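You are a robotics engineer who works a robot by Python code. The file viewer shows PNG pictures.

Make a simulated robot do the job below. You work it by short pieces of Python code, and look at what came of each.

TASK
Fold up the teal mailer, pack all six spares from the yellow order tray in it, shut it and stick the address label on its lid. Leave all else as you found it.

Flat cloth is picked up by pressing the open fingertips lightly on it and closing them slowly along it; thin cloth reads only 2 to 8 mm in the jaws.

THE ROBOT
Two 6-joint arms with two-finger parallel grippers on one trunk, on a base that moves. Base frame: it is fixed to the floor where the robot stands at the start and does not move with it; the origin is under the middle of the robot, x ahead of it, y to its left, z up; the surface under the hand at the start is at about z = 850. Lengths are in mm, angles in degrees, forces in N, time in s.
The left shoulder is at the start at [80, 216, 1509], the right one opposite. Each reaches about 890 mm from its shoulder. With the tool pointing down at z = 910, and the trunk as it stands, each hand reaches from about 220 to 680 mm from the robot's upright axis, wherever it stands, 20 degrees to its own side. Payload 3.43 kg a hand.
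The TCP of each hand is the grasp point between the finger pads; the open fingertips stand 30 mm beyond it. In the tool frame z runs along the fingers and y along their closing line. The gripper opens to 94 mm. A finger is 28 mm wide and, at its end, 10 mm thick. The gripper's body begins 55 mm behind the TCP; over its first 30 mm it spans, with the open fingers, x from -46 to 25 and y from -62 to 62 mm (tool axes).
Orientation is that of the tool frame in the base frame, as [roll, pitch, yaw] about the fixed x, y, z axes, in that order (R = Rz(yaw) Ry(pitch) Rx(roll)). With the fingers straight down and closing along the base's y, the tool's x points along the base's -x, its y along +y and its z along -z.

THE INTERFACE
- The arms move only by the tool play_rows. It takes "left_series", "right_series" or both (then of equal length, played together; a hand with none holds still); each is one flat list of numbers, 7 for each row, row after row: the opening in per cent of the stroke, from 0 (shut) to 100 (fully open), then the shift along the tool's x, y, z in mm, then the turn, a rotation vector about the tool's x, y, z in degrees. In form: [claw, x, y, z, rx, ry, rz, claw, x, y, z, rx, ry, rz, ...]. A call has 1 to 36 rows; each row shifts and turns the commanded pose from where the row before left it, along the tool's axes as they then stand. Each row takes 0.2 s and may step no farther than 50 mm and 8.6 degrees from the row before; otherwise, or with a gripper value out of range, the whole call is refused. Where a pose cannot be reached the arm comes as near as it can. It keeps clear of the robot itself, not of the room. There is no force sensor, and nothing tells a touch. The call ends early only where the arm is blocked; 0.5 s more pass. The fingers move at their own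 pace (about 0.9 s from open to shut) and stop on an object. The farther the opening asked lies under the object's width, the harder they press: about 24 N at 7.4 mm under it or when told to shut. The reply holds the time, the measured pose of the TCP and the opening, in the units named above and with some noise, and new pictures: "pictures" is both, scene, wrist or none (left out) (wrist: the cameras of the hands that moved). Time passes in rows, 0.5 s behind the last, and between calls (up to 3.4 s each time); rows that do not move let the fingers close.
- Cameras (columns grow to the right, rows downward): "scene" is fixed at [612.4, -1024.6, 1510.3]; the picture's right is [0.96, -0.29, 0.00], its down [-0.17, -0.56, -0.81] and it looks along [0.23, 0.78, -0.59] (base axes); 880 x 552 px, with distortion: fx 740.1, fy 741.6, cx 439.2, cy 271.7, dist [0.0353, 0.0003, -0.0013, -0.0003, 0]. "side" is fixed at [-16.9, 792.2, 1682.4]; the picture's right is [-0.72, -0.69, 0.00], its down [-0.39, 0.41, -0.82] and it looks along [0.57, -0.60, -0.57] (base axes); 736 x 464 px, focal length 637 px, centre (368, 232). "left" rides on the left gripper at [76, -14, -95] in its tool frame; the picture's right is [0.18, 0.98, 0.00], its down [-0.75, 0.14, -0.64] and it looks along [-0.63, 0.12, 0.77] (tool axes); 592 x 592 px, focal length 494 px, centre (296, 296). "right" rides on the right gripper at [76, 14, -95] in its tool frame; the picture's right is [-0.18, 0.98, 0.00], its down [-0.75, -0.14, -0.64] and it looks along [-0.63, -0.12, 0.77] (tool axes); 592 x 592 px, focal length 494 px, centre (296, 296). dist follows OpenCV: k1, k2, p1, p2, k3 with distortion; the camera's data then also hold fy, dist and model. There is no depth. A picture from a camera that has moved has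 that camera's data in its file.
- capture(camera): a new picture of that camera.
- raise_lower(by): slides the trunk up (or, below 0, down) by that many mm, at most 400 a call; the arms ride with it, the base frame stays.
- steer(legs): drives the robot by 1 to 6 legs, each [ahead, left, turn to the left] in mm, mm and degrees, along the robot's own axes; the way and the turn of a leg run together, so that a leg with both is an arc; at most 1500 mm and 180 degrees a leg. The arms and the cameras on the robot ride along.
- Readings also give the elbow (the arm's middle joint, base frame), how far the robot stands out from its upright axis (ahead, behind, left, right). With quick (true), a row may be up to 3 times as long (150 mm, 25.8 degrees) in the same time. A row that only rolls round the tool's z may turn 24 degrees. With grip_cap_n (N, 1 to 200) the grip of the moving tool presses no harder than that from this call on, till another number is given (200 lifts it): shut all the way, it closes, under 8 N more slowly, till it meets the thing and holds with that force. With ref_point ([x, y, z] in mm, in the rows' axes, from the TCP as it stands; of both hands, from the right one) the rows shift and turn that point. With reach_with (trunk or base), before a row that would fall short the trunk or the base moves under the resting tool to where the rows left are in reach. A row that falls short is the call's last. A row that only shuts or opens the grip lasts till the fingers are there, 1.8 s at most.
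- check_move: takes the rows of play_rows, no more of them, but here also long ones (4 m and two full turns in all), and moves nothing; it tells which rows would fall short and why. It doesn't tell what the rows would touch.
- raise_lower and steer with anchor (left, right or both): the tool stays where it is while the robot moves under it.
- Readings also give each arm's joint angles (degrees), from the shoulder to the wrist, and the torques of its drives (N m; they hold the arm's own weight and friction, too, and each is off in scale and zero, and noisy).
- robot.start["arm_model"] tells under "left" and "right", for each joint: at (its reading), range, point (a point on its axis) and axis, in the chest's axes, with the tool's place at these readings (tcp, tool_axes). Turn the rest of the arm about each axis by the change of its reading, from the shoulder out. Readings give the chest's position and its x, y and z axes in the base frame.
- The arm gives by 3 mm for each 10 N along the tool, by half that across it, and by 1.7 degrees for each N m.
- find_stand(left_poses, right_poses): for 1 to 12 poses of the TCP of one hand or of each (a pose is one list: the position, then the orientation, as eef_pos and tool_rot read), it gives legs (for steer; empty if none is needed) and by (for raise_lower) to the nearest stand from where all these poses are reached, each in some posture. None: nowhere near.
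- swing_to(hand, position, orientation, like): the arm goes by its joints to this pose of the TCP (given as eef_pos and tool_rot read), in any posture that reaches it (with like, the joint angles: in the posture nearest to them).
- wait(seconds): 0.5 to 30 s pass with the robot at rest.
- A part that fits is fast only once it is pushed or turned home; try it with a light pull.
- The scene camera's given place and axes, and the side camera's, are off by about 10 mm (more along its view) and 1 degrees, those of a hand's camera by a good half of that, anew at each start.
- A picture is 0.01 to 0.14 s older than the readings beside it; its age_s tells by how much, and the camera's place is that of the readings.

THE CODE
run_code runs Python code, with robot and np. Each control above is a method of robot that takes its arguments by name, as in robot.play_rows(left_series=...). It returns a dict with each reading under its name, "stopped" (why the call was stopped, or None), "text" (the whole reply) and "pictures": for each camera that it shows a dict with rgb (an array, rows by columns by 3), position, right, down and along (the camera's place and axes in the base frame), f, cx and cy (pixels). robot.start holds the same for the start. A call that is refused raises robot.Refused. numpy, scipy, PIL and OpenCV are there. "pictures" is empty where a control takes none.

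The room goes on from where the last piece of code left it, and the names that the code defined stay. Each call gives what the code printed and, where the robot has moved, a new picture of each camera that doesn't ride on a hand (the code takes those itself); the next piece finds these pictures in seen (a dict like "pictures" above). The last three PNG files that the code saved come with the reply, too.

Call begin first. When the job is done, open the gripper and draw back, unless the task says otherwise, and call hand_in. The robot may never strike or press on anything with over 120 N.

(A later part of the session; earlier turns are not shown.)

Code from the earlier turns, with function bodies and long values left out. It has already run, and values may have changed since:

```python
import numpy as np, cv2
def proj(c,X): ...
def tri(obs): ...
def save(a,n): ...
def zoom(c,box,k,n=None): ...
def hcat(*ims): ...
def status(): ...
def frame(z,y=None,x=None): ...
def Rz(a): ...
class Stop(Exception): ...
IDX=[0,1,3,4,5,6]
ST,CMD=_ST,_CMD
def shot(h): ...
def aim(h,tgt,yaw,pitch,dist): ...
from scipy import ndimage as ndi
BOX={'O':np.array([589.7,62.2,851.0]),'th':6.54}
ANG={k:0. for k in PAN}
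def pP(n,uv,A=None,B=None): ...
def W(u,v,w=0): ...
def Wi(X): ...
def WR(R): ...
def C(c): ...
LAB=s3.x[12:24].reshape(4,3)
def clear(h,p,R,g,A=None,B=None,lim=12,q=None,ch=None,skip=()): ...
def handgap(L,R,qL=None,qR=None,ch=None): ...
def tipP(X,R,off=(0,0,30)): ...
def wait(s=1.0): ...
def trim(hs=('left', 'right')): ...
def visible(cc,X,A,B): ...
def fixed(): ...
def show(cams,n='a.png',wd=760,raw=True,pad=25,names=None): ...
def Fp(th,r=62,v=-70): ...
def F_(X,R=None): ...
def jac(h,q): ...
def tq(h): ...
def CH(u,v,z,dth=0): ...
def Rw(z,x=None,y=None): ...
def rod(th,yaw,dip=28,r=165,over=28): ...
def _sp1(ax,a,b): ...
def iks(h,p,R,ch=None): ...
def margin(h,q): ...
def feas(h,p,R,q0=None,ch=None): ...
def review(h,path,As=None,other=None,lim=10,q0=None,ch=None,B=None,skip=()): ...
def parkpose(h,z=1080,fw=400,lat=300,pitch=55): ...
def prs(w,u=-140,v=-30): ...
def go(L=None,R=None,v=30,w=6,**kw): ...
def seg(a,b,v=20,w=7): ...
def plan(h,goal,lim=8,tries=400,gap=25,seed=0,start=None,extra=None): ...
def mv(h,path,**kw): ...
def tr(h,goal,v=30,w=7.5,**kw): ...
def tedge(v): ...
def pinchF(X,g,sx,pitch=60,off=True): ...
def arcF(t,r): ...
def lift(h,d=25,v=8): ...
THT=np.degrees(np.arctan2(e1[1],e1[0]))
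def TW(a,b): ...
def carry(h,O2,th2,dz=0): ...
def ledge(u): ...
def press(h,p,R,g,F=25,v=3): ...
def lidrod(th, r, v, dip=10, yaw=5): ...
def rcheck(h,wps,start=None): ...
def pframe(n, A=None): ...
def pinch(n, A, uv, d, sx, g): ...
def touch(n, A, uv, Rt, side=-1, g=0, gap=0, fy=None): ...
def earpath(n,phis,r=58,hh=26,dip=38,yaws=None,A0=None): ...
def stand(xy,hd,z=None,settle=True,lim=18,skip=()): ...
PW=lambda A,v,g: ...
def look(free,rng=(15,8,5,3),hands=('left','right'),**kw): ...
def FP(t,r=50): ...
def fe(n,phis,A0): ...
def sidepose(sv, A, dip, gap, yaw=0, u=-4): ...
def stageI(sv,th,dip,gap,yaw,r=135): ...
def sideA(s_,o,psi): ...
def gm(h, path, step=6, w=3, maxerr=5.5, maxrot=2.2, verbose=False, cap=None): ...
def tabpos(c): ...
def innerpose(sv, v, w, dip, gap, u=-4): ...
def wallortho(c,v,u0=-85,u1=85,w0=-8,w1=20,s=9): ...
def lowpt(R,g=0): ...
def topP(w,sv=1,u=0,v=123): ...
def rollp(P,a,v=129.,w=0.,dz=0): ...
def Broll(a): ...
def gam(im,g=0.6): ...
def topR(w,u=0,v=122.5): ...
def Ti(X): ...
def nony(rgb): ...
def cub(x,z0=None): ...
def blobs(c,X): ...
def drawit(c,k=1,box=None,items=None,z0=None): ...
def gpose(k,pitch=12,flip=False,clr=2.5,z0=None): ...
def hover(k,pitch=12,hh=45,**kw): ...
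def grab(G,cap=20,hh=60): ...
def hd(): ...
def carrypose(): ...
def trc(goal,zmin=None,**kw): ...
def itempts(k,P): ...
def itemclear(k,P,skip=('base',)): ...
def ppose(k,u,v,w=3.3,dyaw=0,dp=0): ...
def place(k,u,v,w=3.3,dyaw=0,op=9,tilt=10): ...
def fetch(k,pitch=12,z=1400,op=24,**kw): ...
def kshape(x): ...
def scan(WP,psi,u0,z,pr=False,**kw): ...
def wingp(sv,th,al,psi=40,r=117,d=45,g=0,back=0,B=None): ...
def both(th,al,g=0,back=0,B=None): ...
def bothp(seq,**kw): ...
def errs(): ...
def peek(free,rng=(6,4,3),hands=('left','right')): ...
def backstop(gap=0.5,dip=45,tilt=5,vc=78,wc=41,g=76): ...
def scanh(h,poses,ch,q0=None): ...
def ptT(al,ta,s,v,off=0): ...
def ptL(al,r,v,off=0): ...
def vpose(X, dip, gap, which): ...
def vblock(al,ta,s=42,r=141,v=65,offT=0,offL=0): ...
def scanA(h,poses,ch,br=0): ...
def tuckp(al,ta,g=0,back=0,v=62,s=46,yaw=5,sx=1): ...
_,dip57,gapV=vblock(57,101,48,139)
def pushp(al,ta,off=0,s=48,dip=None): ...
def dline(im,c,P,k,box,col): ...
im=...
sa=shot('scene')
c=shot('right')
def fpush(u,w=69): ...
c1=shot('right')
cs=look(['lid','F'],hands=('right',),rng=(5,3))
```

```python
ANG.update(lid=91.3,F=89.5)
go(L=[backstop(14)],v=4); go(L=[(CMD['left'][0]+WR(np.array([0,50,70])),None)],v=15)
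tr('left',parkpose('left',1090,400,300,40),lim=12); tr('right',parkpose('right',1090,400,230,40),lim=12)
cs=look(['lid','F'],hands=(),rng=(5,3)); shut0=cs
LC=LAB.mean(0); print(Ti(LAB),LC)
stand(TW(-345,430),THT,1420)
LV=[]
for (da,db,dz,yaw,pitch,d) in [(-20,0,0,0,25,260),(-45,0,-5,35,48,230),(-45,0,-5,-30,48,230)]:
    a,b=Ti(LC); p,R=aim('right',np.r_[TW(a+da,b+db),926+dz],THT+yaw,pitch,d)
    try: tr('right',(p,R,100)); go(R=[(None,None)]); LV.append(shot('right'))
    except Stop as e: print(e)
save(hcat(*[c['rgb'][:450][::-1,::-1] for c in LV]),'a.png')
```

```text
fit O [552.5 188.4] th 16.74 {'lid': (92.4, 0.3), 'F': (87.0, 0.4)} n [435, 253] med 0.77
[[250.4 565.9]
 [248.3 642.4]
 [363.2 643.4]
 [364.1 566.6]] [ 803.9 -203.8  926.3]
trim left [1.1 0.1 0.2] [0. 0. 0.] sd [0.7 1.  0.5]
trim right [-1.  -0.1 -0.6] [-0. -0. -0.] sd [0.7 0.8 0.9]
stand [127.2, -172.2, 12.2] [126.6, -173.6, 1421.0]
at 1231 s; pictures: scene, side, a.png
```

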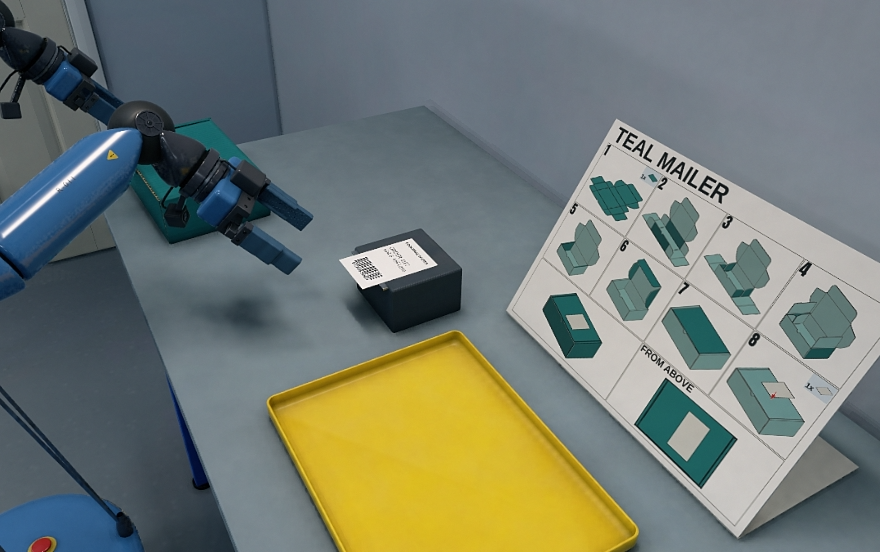

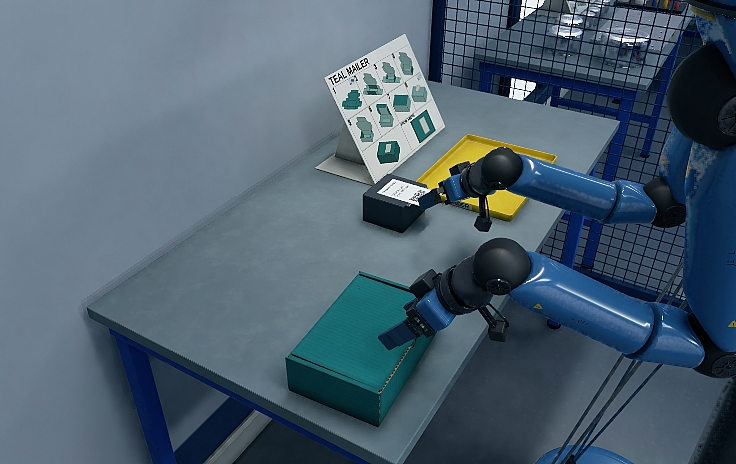

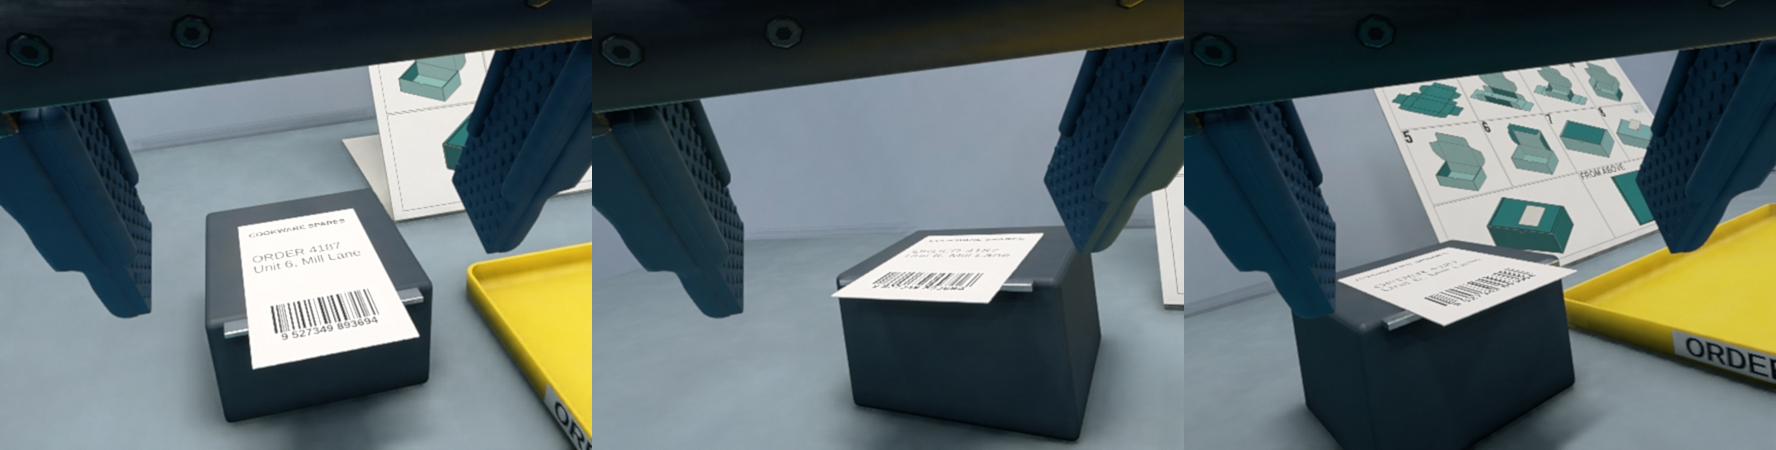

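```python
def labquad(c,X):
    a=c['rgb'].astype(int); m=(a.min(2)>150)&(a.max(2)-a.min(2)<32)
    uv=proj(C(c),X); roi=np.zeros(m.shape,np.uint8); cv2.fillConvexPoly(roi,np.round(uv).astype(np.int32),1); roi=ndi.binary_dilation(roi,iterations=6)
    m=ndi.binary_fill_holes(ndi.binary_closing(m&roi&(a.min(2)>0.8*np.percentile(a.min(2)[roi],80)),iterations=2))
    cn=max(cv2.findContours(m.astype(np.uint8),cv2.RETR_EXTERNAL,cv2.CHAIN_APPROX_NONE)[0],key=len)[:,0].astype(float)
    Ls=[]
    for i in range(4):
        p,q=uv[i],uv[(i+1)%4]; t=(q-p)/np.linalg.norm(q-p); n=np.array([t[1],-t[0]]); n*=np.sign(n@(p-uv.mean(0))); s_=(cn-p)@t/np.linalg.norm(q-p)
        P=cn[(abs((cn-p)@n)<5)&(s_>.15)&(s_<.85)]; vx,vy,x0,y0=cv2.fitLine(P.astype(np.float32),cv2.DIST_HUBER,0,.01,.01).ravel()
        nn=np.array([vy,-vx]); nn*=np.sign(nn@n); Ls.append(np.r_[nn,-(nn@[x0,y0])-.5])
    Q=np.array([np.cross(Ls[i-1],Ls[i]) for i in range(4)]); return Q[:,:2]/Q[:,2:]
Qs=[labquad(c,LAB) for c in LV]
L2=[]
for i in range(4):
    X,e=tri([(C(c),Q[i]) for c,Q in zip(LV,Qs)]); L2.append(X); print(X,Ti(X),e)
L2=np.array(L2); print([np.linalg.norm(L2[i]-L2[i-1]) for i in range(4)])
fl=lambda x,y:(591-x,449-y)
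X,e=tri([(C(LV[0]),fl(225,334)),(C(LV[2]),fl(1389-1184,327))]); print('bar left end front',X,Ti(X),e)
X,e=tri([(C(LV[0]),fl(423,300)),(C(LV[1]),fl(1032-592,289))]); print('bar right end front',X,Ti(X),e)
save(hcat(zoom(LV[0],(150,50,400,270),3.5)[::-1,::-1],zoom(LV[2],(180,90,460,230),3.5)[::-1,::-1]),'a.png')
```

```text
[ 742.2 -177.2  923.8] [252.3 565.1] [array([-2.4, -0.9]), array([0.7, 0.1]), array([2.5, 0.5])]
[ 644.7 -262.  1005.8] [138.4 626.2] [array([2961.6, -760.5]), array([294.2, 195.4]), array([-233.9,  229.6])]
[ 641.5 -244.4 1015.1] [139.1 608.3] [array([ 4895.8, -1078.9]), array([408.6, 155.6]), array([-328.5,  243.7])]
[ 854.6 -151.9  924. ] [367.5 565.2] [array([-1.4, -0.1]), array([0.5, 0.1]), array([ 1.1, -0.2])]
[np.float64(115.19091739559187), np.float64(153.05317473998), np.float64(20.13804509803033), np.float64(249.5789416054651)]
bar left end front [ 764.1 -160.3  921.6] [277.3 553.4] [array([-1.8, -1.6]), array([2.5, 1.3])]
bar right end front [ 787.8 -257.7  920. ] [278.9 653.6] [array([-0.4,  0.7]), array([ 0.6, -0.7])]
at 1231 s; pictures: a.png
```

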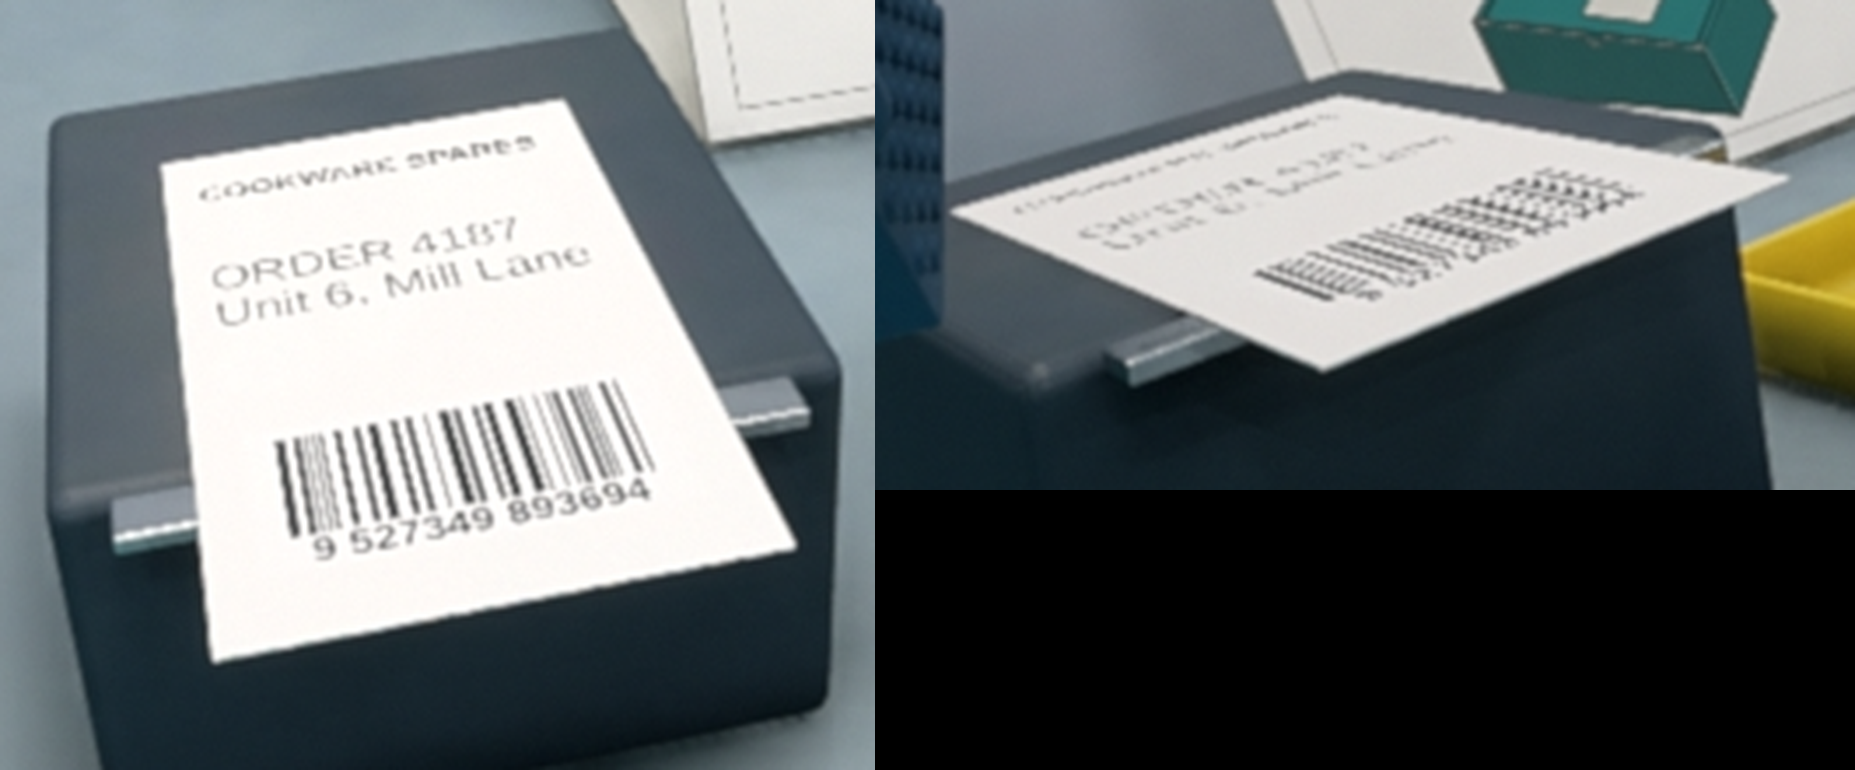

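```python
p0=[(213,662),(797,546),(565,98),(160,164)]; p2=[(1322,372),(1790,178),(1340,95),(950,211)]
u0=[(150+(875-x)/3.5-.5,50+(770-y)/3.5-.5) for x,y in p0]; u2=[(180+(980-(x-875))/3.5-.5,90+(490-y)/3.5-.5) for x,y in p2]
L2=[]
for i in range(4):
    X,e=tri([(C(LV[0]),u0[i]),(C(LV[2]),u2[i])]); L2.append(X); print(X,Ti(X),e)
L2=np.array(L2); print([round(np.linalg.norm(L2[i]-L2[i-1]),1) for i in range(4)])
dl=(L2[2]+L2[3]-L2[0]-L2[1])[:2]; dw=(L2[0]+L2[3]-L2[1]-L2[2])[:2]; LH=(np.degrees(np.arctan2(dl[1],dl[0]))*1.5+np.degrees(np.arctan2(dw[1],dw[0]))-90)/2.5; LF=(L2[0]+L2[1])/2; LF[2]=L2[:,2].mean(); print(LH,LF)
RL=Rz(LH)@frame((1,0,0),x=(0,-1,0))
def lpose(depth,dz=0,g=0): return (tipP(LF+Rz(LH)[:,0]*depth+[0,0,dz],RL),RL,g)
for b in (560,620,680):
  for z in (1300,1360,1420):
    ch=(np.r_[TW(-345,b),z],Rz(THT)); m,sg,Q=scanA('right',[lpose(-30),lpose(17),lpose(17,60),lpose(-60,90)],ch); print(b,z,m,sg,np.round(Q[1][IDX]),clear('right',*lpose(17,g=25),lim=35,q=Q[1],ch=ch))
```

```text
[ 741.7 -176.9  923.9] [251.8 564.6] [array([-1.5, -1.5]), array([2.1, 1. ])]
[ 758.9 -251.2  924.2] [252.1 640.9] [array([-1.1, -1.1]), array([1.3, 0.5])]
[ 870.1 -226.3  924.9] [366.1 641.3] [array([-0.7, -0.6]), array([0.8, 0.4])]
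[ 852.8 -151.6  924.9] [365.7 564.6] [array([-1. , -0.8]), array([1.3, 0.7])]
[np.float64(113.9), np.float64(76.3), np.float64(114.0), np.float64(76.7)]
12.84381427648314 [ 750.3 -214.1  924.5]
560 1300 26.0 30 [-30.  -2.  96. -82. -30.  -9.] {'f+/disp': 16.5, 'f-/disp': 18.4, 'body/table': 26.5, 'cam/tray': 15.5, 'fore/table': 26.5}
560 1360 35.6 30 [ -30.   -0.   84. -101.  -31.   13.] {'f+/disp': 16.5, 'f-/disp': 18.4, 'body/table': 26.5, 'cam/tray': 15.5, 'fore/table': 26.5}
560 1420 45.2 31 [ -30.    3.   68. -119.  -35.   34.] {'f+/disp': 16.5, 'f-/disp': 18.4, 'body/table': 26.5, 'cam/tray': 15.5, 'fore/table': 26.5}
620 1300 32.2 38 [-38.   4.  90. -85. -38.  -6.] {'f+/disp': 16.5, 'f-/disp': 18.4, 'body/table': 26.5, 'cam/tray': 15.5, 'fore/table': 26.5}
620 1360 41.6 38 [ -38.    5.   77. -100.  -38.   12.] {'f+/disp': 16.5, 'f-/disp': 18.4, 'body/table': 26.5, 'cam/tray': 15.5, 'fore/table': 26.5}
620 1420 46.9 38 [ -38.    9.   61. -114.  -42.   31.] {'f+/disp': 16.5, 'f-/disp': 18.4, 'body/table': 26.5, 'cam/tray': 15.5, 'fore/table': 26.5}
680 1300 40.0 44 [-44.  10.  82. -88. -44.  -3.] {'f+/disp': 16.5, 'f-/disp': 18.4, 'body/table': 26.5, 'cam/tray': 15.5, 'fore/table': 26.5}
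680 1360 49.4 44 [ -44.   12.   69. -100.  -45.   13.] {'f+/disp': 16.5, 'f-/disp': 18.4, 'body/table': 26.5, 'cam/tray': 15.5, 'fore/table': 26.5}
680 1420 35.5 45 [ -44.   17.   49. -112.  -49.   32.] {'f+/disp': 16.5, 'f-/disp': 18.4, 'body/table': 26.5, 'cam/tray': 15.5, 'fore/table': 26.5}
at 1231 s; pictures: none, as the robot has not moved
```

```python
tr('right',parkpose('right',1030,400,200,45),lim=12)
stand(TW(-345,585),THT,1380)
tr('right',lpose(-25,g=26),lim=12); go(R=[(None,None)]*2); trim(['right'])
c=shot('right'); sa,sb=fixed()
im=zoom(c,(0,0,592,440),1.6).copy(); dline(im,c,np.vstack([L2,L2[:1]]),1.6,np.array([0,0,592,440]),(255,0,255))
save(hcat(im,zoom(sa,(220,170,480,350),3.5)),'a.png'); status()
```

```text
Traceback (most recent call last):
  File "code168", line 2, in <module>
    stand(TW(-345,585),THT,1380)
    ~~~~~^^^^^^^^^^^^^^^^^^^^^^^
  File "code56", line 10, in stand
    if cl: raise Stop('stand: %s %.1f %s'%(h,s_,cl))
           ^^^^^^^^^^^^^^^^^^^^^^^^^^^^^^^^^^^^^^^^^
Stop: stand: left 1.0 {'f+/F': 13.6}
at 1233 s; pictures: scene, side
```

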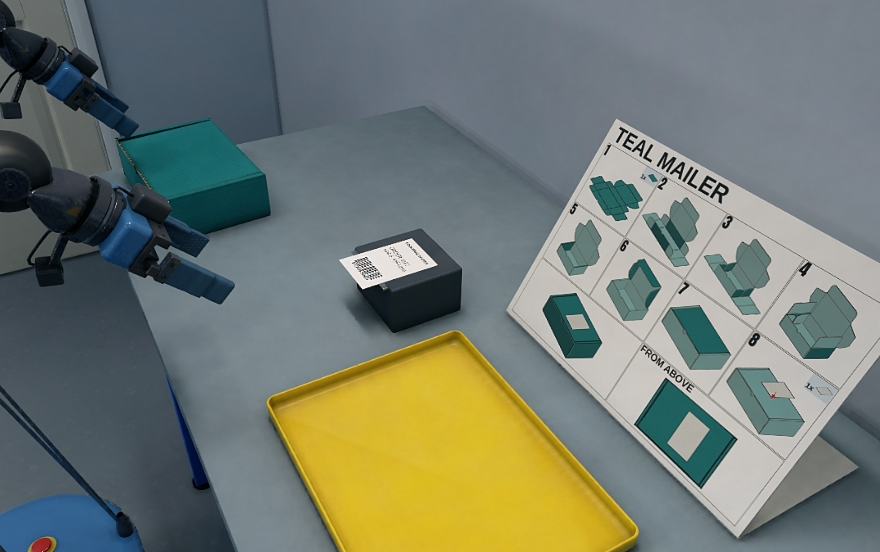

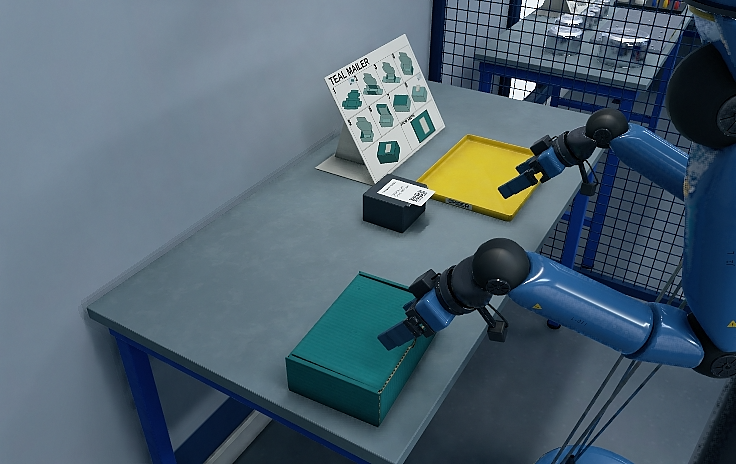

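```python
tr('left',parkpose('left',1090,440,320,50)[:2]+(0,),lim=12)
stand(TW(-345,585),THT,1380)
tr('right',lpose(-25,g=26),lim=12); go(R=[(None,None)]*2); trim(['right'])
c=shot('right'); sa,sb=fixed()
im=zoom(c,(0,0,592,440),1.6).copy(); dline(im,c,np.vstack([L2,L2[:1]]),1.6,np.array([0,0,592,440]),(255,0,255))
save(hcat(im,zoom(sa,(220,170,480,350),3.5)),'a.png'); status()
```

```text
trim left [-0.1 -0.2  0. ] [-0.  0. -0.] sd [0.7 0.2 0.5]
trim right [-1.   1.1 -0.4] [-0. -0. -0.] sd [0.7 0.4 0.5]
stand [164.5, -328.0, 13.1] [163.8, -329.2, 1381.2]
trim right [ 0.3 -0.4 -0.4] [ 0.2  0.1 -0.1] sd [0.3 0.4 0.6]
left p [ 521.6   81.8 1047.5] rpy [ 179.8   49.7 -167.3] w 0.0 err [0.3 0.3 0.1] [-0.   0.1 -0. ] q [ 27. -13.   0. 140.  21. -81. -22.]
right p [ 697.1 -226.4  923.2] rpy [-90.1   0.2 -77.3] w 24.4 err [ 0.2  0.4 -0.9] [-0.  0. -0.] q [ -38.   -3.    0.   83. -103.  -39.   17.]
t 1249.5 chest [164.3, -329.0, 1381.4] base [164.5, -328.0, 13.1]
at 1250 s; pictures: scene, side, a.png
```

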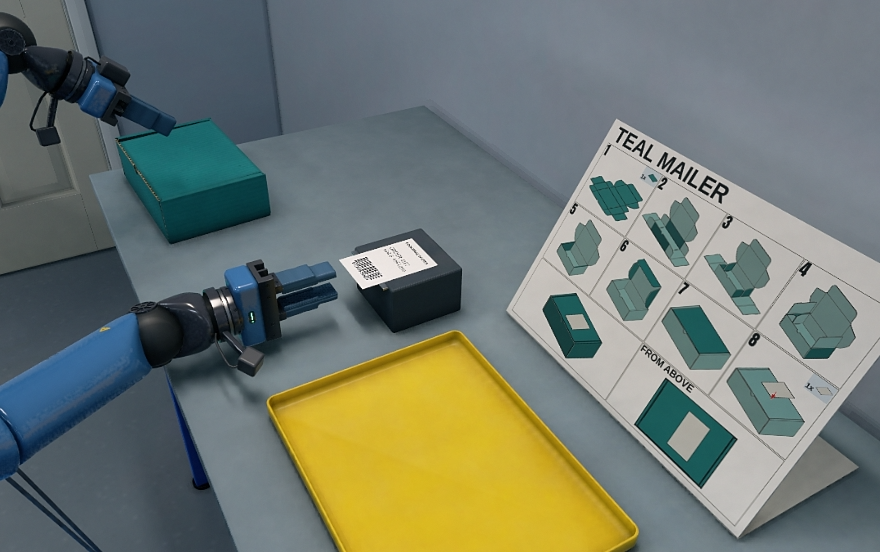

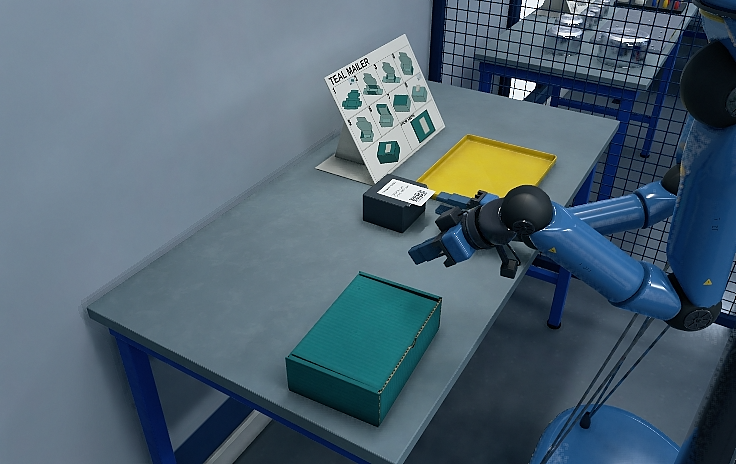

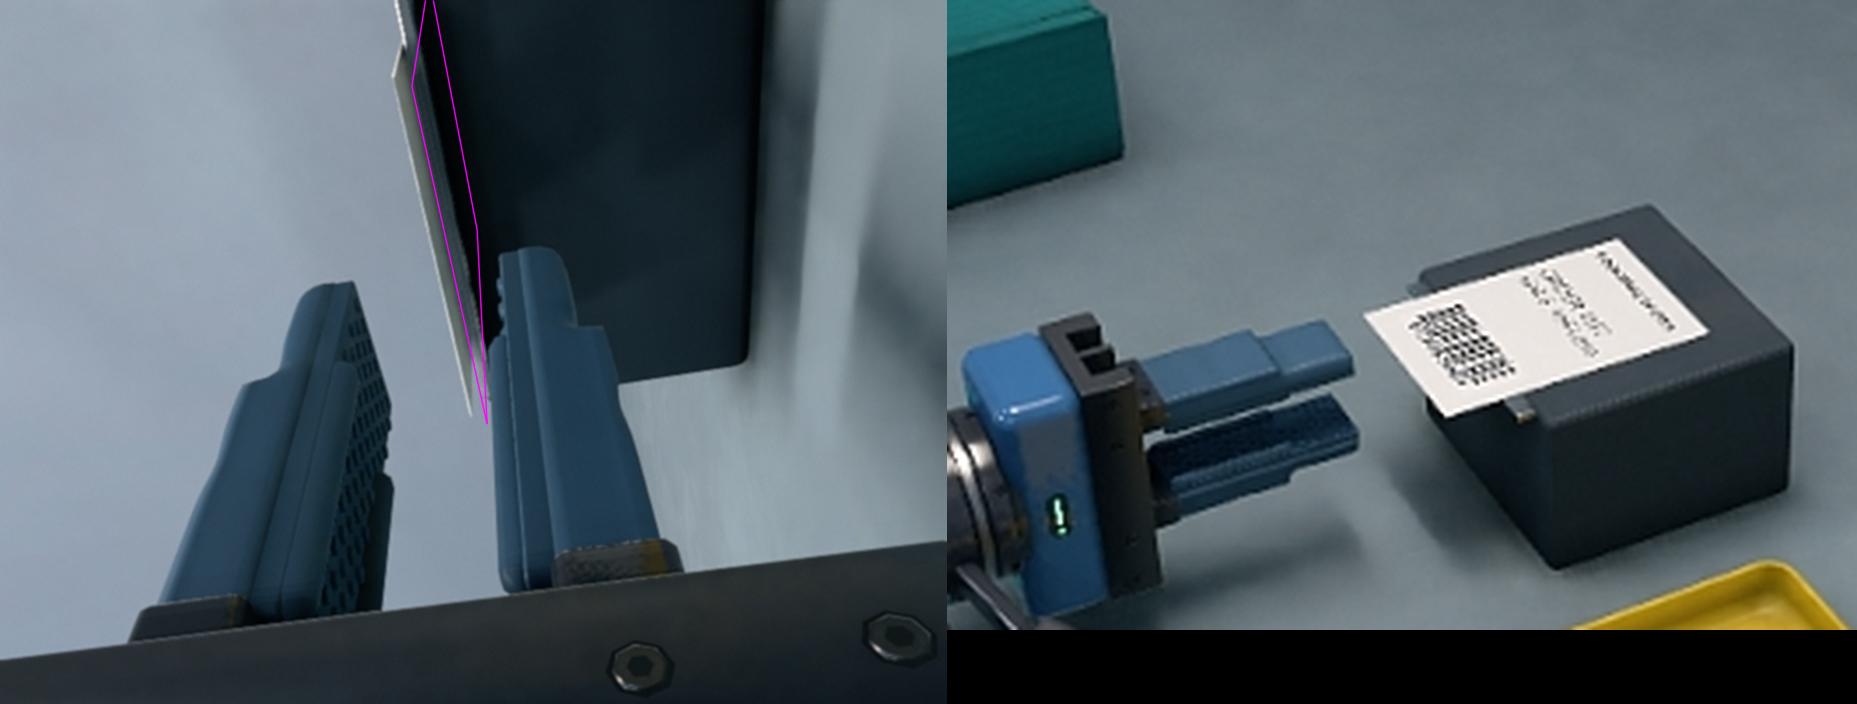

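```python
for i,uv in ((0,(293.4,258.4)),(1,(244.6,47.2))):
    X,e=tri([(C(LV[0]),u0[i]),(C(LV[2]),u2[i]),(C(c),uv)]); print(X,Ti(X),e)
LF[2]=927.5
ok=gm('right',[lpose(-10,g=26),lpose(17,g=26)],step=9,maxerr=4,verbose=True)
c=shot('right'); sa,sb=fixed()
save(hcat(zoom(c,(130,0,460,400),2),zoom(sa,(260,190,480,350),4.5)),'a.png')
```

```text
[ 742.1 -177.8  925.3] [252.  565.6] [array([-3.1,  1.7]), array([0.9, 5.6]), array([6.5, 4.3])]
[ 758.8 -251.9  925.4] [251.9 641.6] [array([-2.7,  0.8]), array([0.3, 3.3]), array([7.6, 4.7])]
0 [  25.9 -439.5   75. ] e [-0.2 -0.1 -0.8] 0.4 w 24.4
1 [  33.4 -440.    78.7] e [-0.2 -0.4  1.2] 0.2 w 24.4
2 [  42.5 -439.6   77.4] e [-0.1  0.7 -0.1] 0.3 w 24.4
3 [  51.6 -440.3   76.9] e [ 0.   0.6 -0.6] 0.3 w 24.4
4 [  60.6 -440.2   76.4] e [ 0.1  1.3 -1.1] 0.3 w 24.4
at 1254 s; pictures: scene, side, a.png
```

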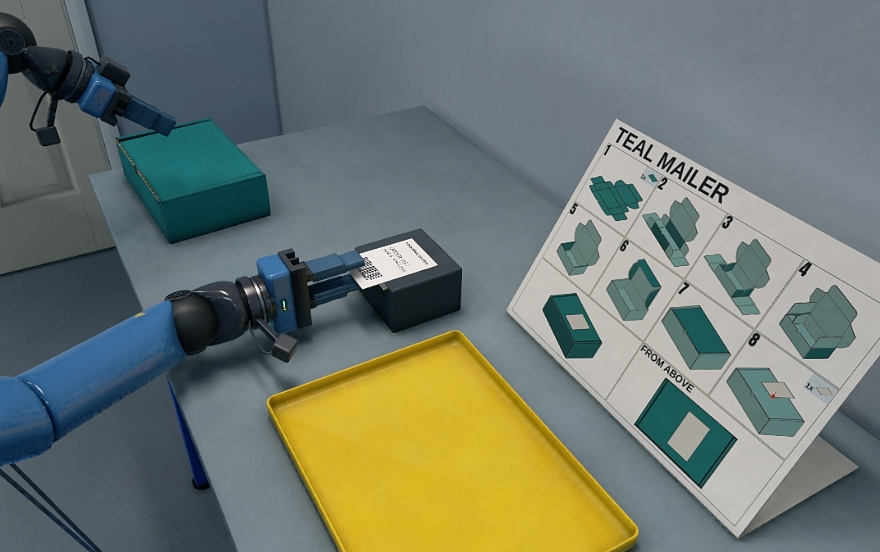

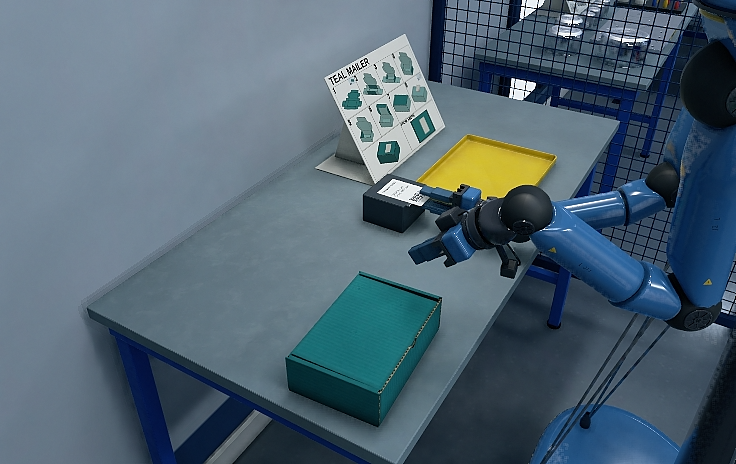

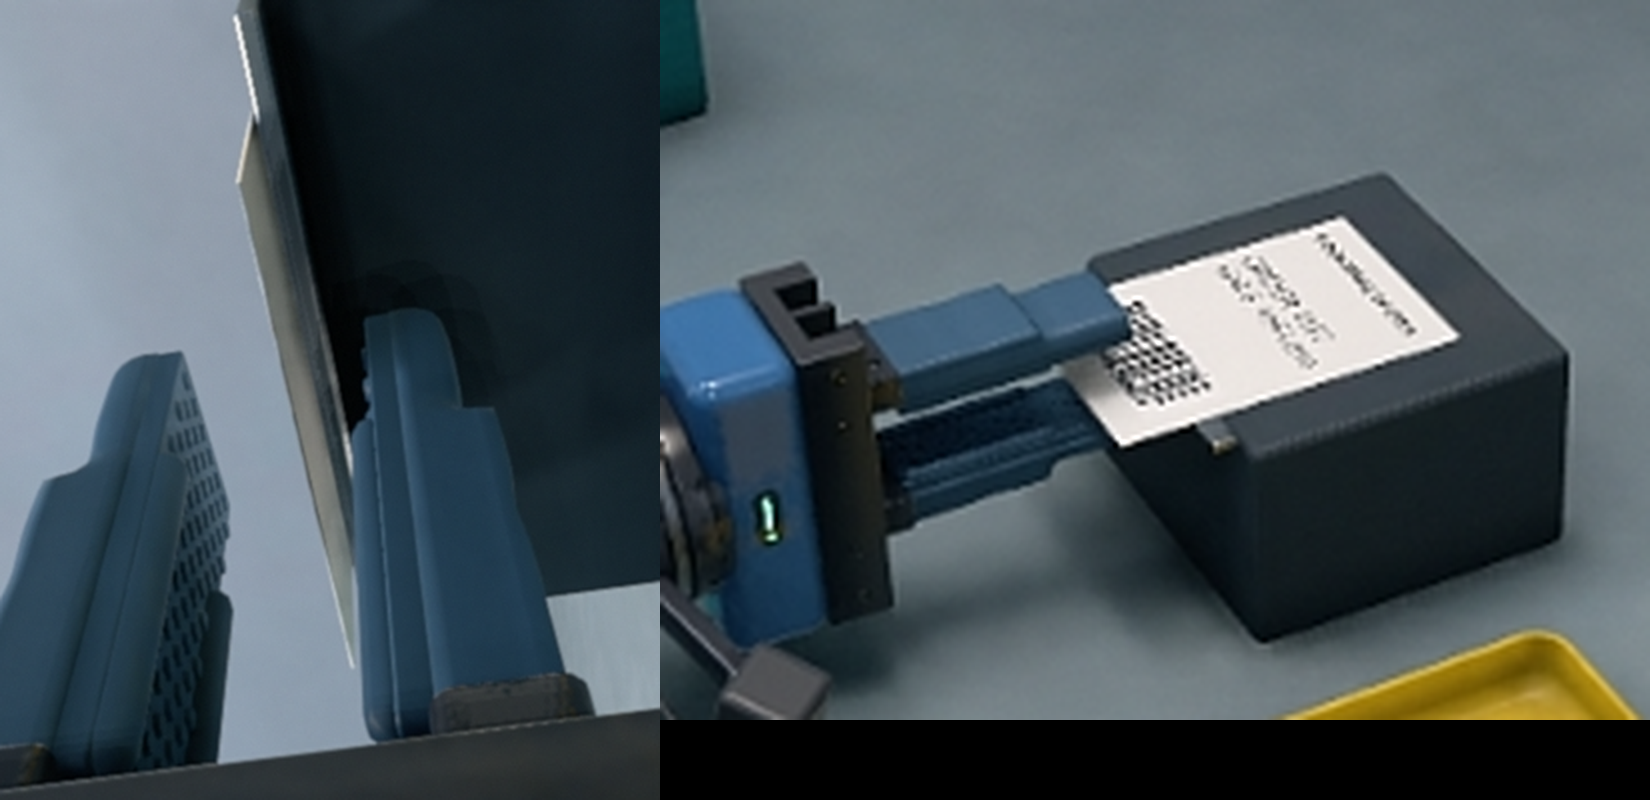

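```python
go(R=[(None,None,0)]*6,cap=200); errs(); c1=shot('right')
ok=gm('right',[lpose(16,2),lpose(14,5),lpose(10,8)],step=5,maxerr=4,verbose=True)
c=shot('right'); sa,sb=fixed()
save(hcat(zoom(c1,(180,0,400,400),1.8),zoom(c,(180,0,400,400),1.8),zoom(sa,(260,190,480,350),4.5)),'a.png')
```

```text
left err [0.  0.1 0.3] rot [-0. -0.  0.] w 0.0
right err [ 0.1  1.3 -1.3] rot [-0.  -0.3  0.1] w 0.0
0 [  59.1 -441.1   80.6] e [-0.4  0.3  1.1] 0.2 w 0.0
1 [  56.9 -439.7   83.3] e [-0.6  1.6  0.8] 0.2 w 0.0
2 [  52.9 -440.1   86.5] e [-0.6  1.   1. ] 0.3 w 0.0
at 1257 s; pictures: scene, side, a.png
```

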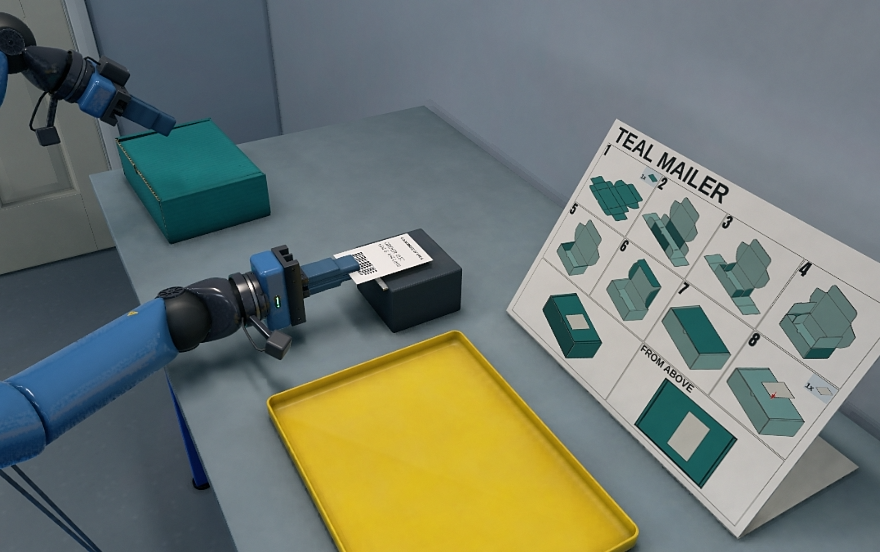

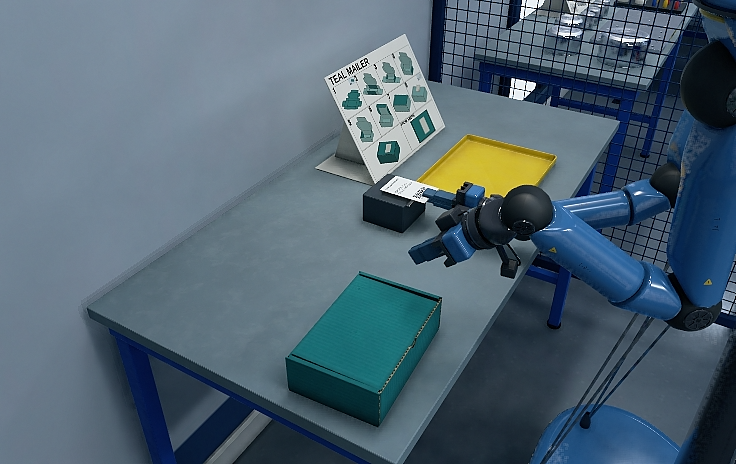

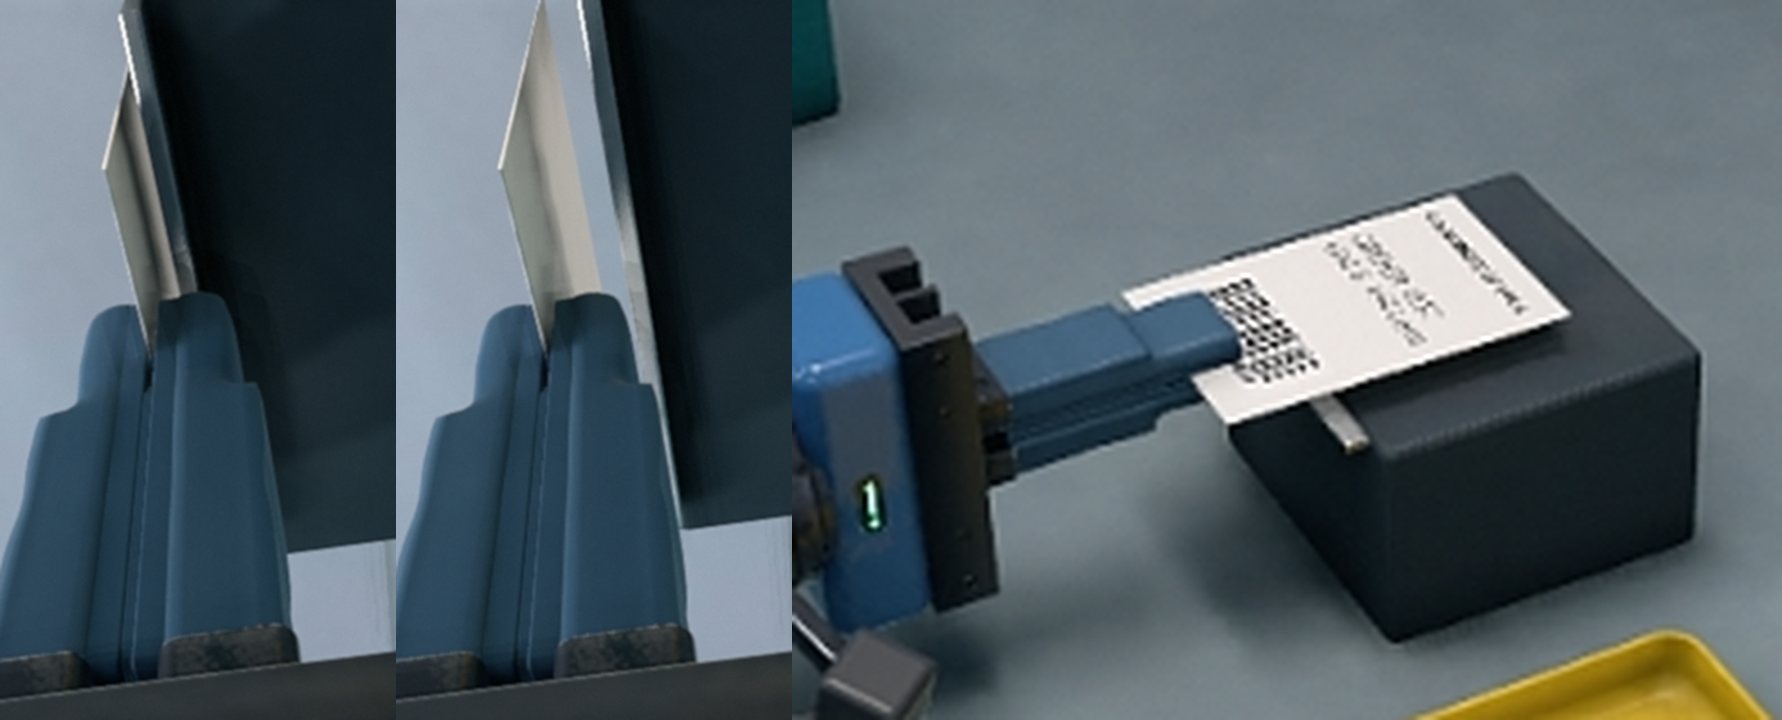

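```python
H_=cv2.getPerspectiveTransform(np.float32([(162,450),(410,662),(284,834),(52,609)]),np.float32([(85,129),(85,-129),(-85,-129),(-85,129)]))
Q=cv2.perspectiveTransform(np.float32([[(245,566),(315,627),(236,741),(166,676)]]),H_)[0]; print(Q,Q.mean(0))
go(R=[lpose(0,25),lpose(-60,60)],v=10)
c=shot('right')
def lplace(h,tilt,uc=1,vc=-20,g=0,back=0):
    # far edge h above the lid, label's centre (when flat) at uc,vc
    t=np.radians(tilt); R=Rw((np.cos(t),0,-np.sin(t)),x=(0,-1,0)); far=pP('lid',(161+82.4-(uc+57),vc,-1.5-h))
    return (tipP(far,R,(0,0,127))-R[:,2]*back,R,g)
def pin(h,u,v,g=0,R=None):
    R=Rp_ if R is None else R; return (tipP(pP('lid',(161+82.4-u,v,-1.5-h)),R,lowpt(R,g)),R,g)
Rp_=Rw((0.1,-0.4,-0.9),x=(-1,0,0))
for u0 in (-540,-580):
  for v0 in (-20,40):
    for z in (1340,1400):
        ch=CH(u0,v0,z); m,sg,Q=scanA('right',[lplace(60,0),lplace(0,9),lplace(0,9,back=40)],ch); mL=scanA('left',[pin(40,52,-20),pin(0,52,-20)],ch)
        print(u0,v0,z,m,sg,np.round(Q[1][IDX]),mL[0],np.round(mL[2][1][IDX]),handgap(pin(0,52,-20),lplace(0,9),mL[2][1],Q[1],ch))
print(clear('right',*lplace(0,9),lim=20),Wi(lplace(0,9)[0]))
```

```text
[[ 56.4  15.5]
 [ 56.5 -57. ]
 [-57.  -58.9]
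 [-57.9  16.2]] [ -0.5 -21. ]
-540 -20 1340 34.3 50 [-49. -11. 108. -72. -51. -17.] 7.4 [ -14.   30.   85.   22. -102.   23.] 75.3
-540 -20 1400 45.7 49 [-49. -10.  97. -81. -49.  -3.] 15.7 [-14.  28.  78.  22. -93.  19.] 75.3
-540 40 1340 28.7 41 [-39. -18. 114. -69. -42. -20.] 11.3 [-21.  33.  80.  20. -98.  27.] 75.3
-540 40 1400 40.2 39 [-39. -17. 102. -81. -39.  -4.] 19.7 [-21.  31.  73.  20. -89.  24.] 75.3
-580 -20 1340 37.7 45 [-43.  -6. 104. -70. -46. -20.] 11.5 [-13.  37.  74.  22. -98.  20.] 75.3
-580 -20 1400 49.0 43 [-43.  -6.  93. -80. -43.  -5.] 19.7 [-13.  35.  66.  22. -89.  16.] 75.3
-580 40 1340 32.2 36 [-34. -12. 110. -65. -38. -24.] 15.7 [-19.  40.  68.  20. -94.  24.] 75.3
-580 40 1400 43.6 34 [-34. -12.  98. -79. -34.  -7.] 24.1 [-19.  38.  60.  20. -84.  21.] 75.3
{'f+/F': 9.7, 'f+/lid': 11.5, 'f+/T': 15.8} [-67.4 -20.   99.2]
at 1260 s; pictures: scene, side
```

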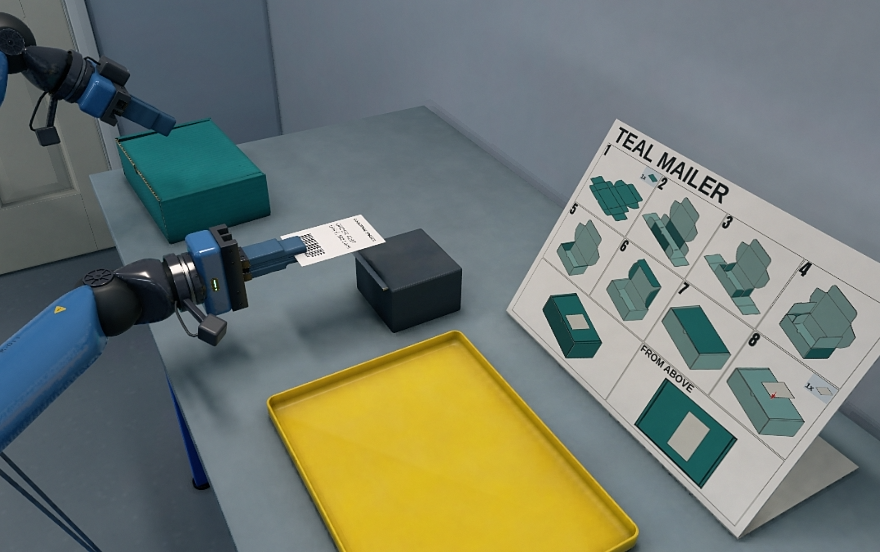

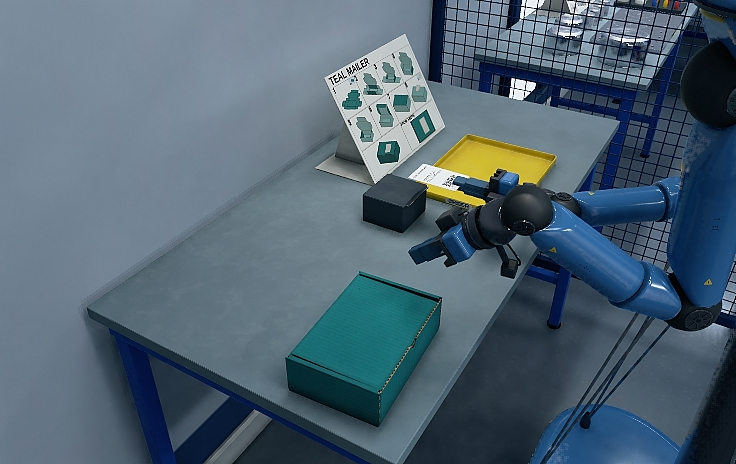

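```python
go(R=[lpose(-80,75)],v=10)
stand(W(-565,10),BOX['th'],1400)
ANG.update(lid=91.3,F=89.5,B=90.4,T=89.5)
cs=look([],hands=('left',),rng=(6,4,3))
tr('left',pin(75,45,40),lim=15); go(L=[(None,None)])
cs=look(['lid'],hands=('left',),rng=(5,3))
show(cs,wd=620); print(Wi(CMD['right'][0]))
```

```text
trim left [ 1.5  0.6 -1.5] [ 0.  -0.1 -0.1] sd [0.3 0.4 0.7]
trim right [ 0.9  0.1 -0.4] [-0.   0.1 -0. ] sd [0.5 0.2 0.1]
stand [8.4, 40.5, 16.9] [8.2, 37.1, 1397.0]
fit O [550.3 186.9] th 16.31 {} n [454, 288, 0] med 0.90
fit O [550.4 186.6] th 16.05 {'lid': (92.9, 0.4)} n [442, 243, 4] med 0.68
[-76.1  -7.1 171.3]
at 1273 s; pictures: scene, side, a.png
```

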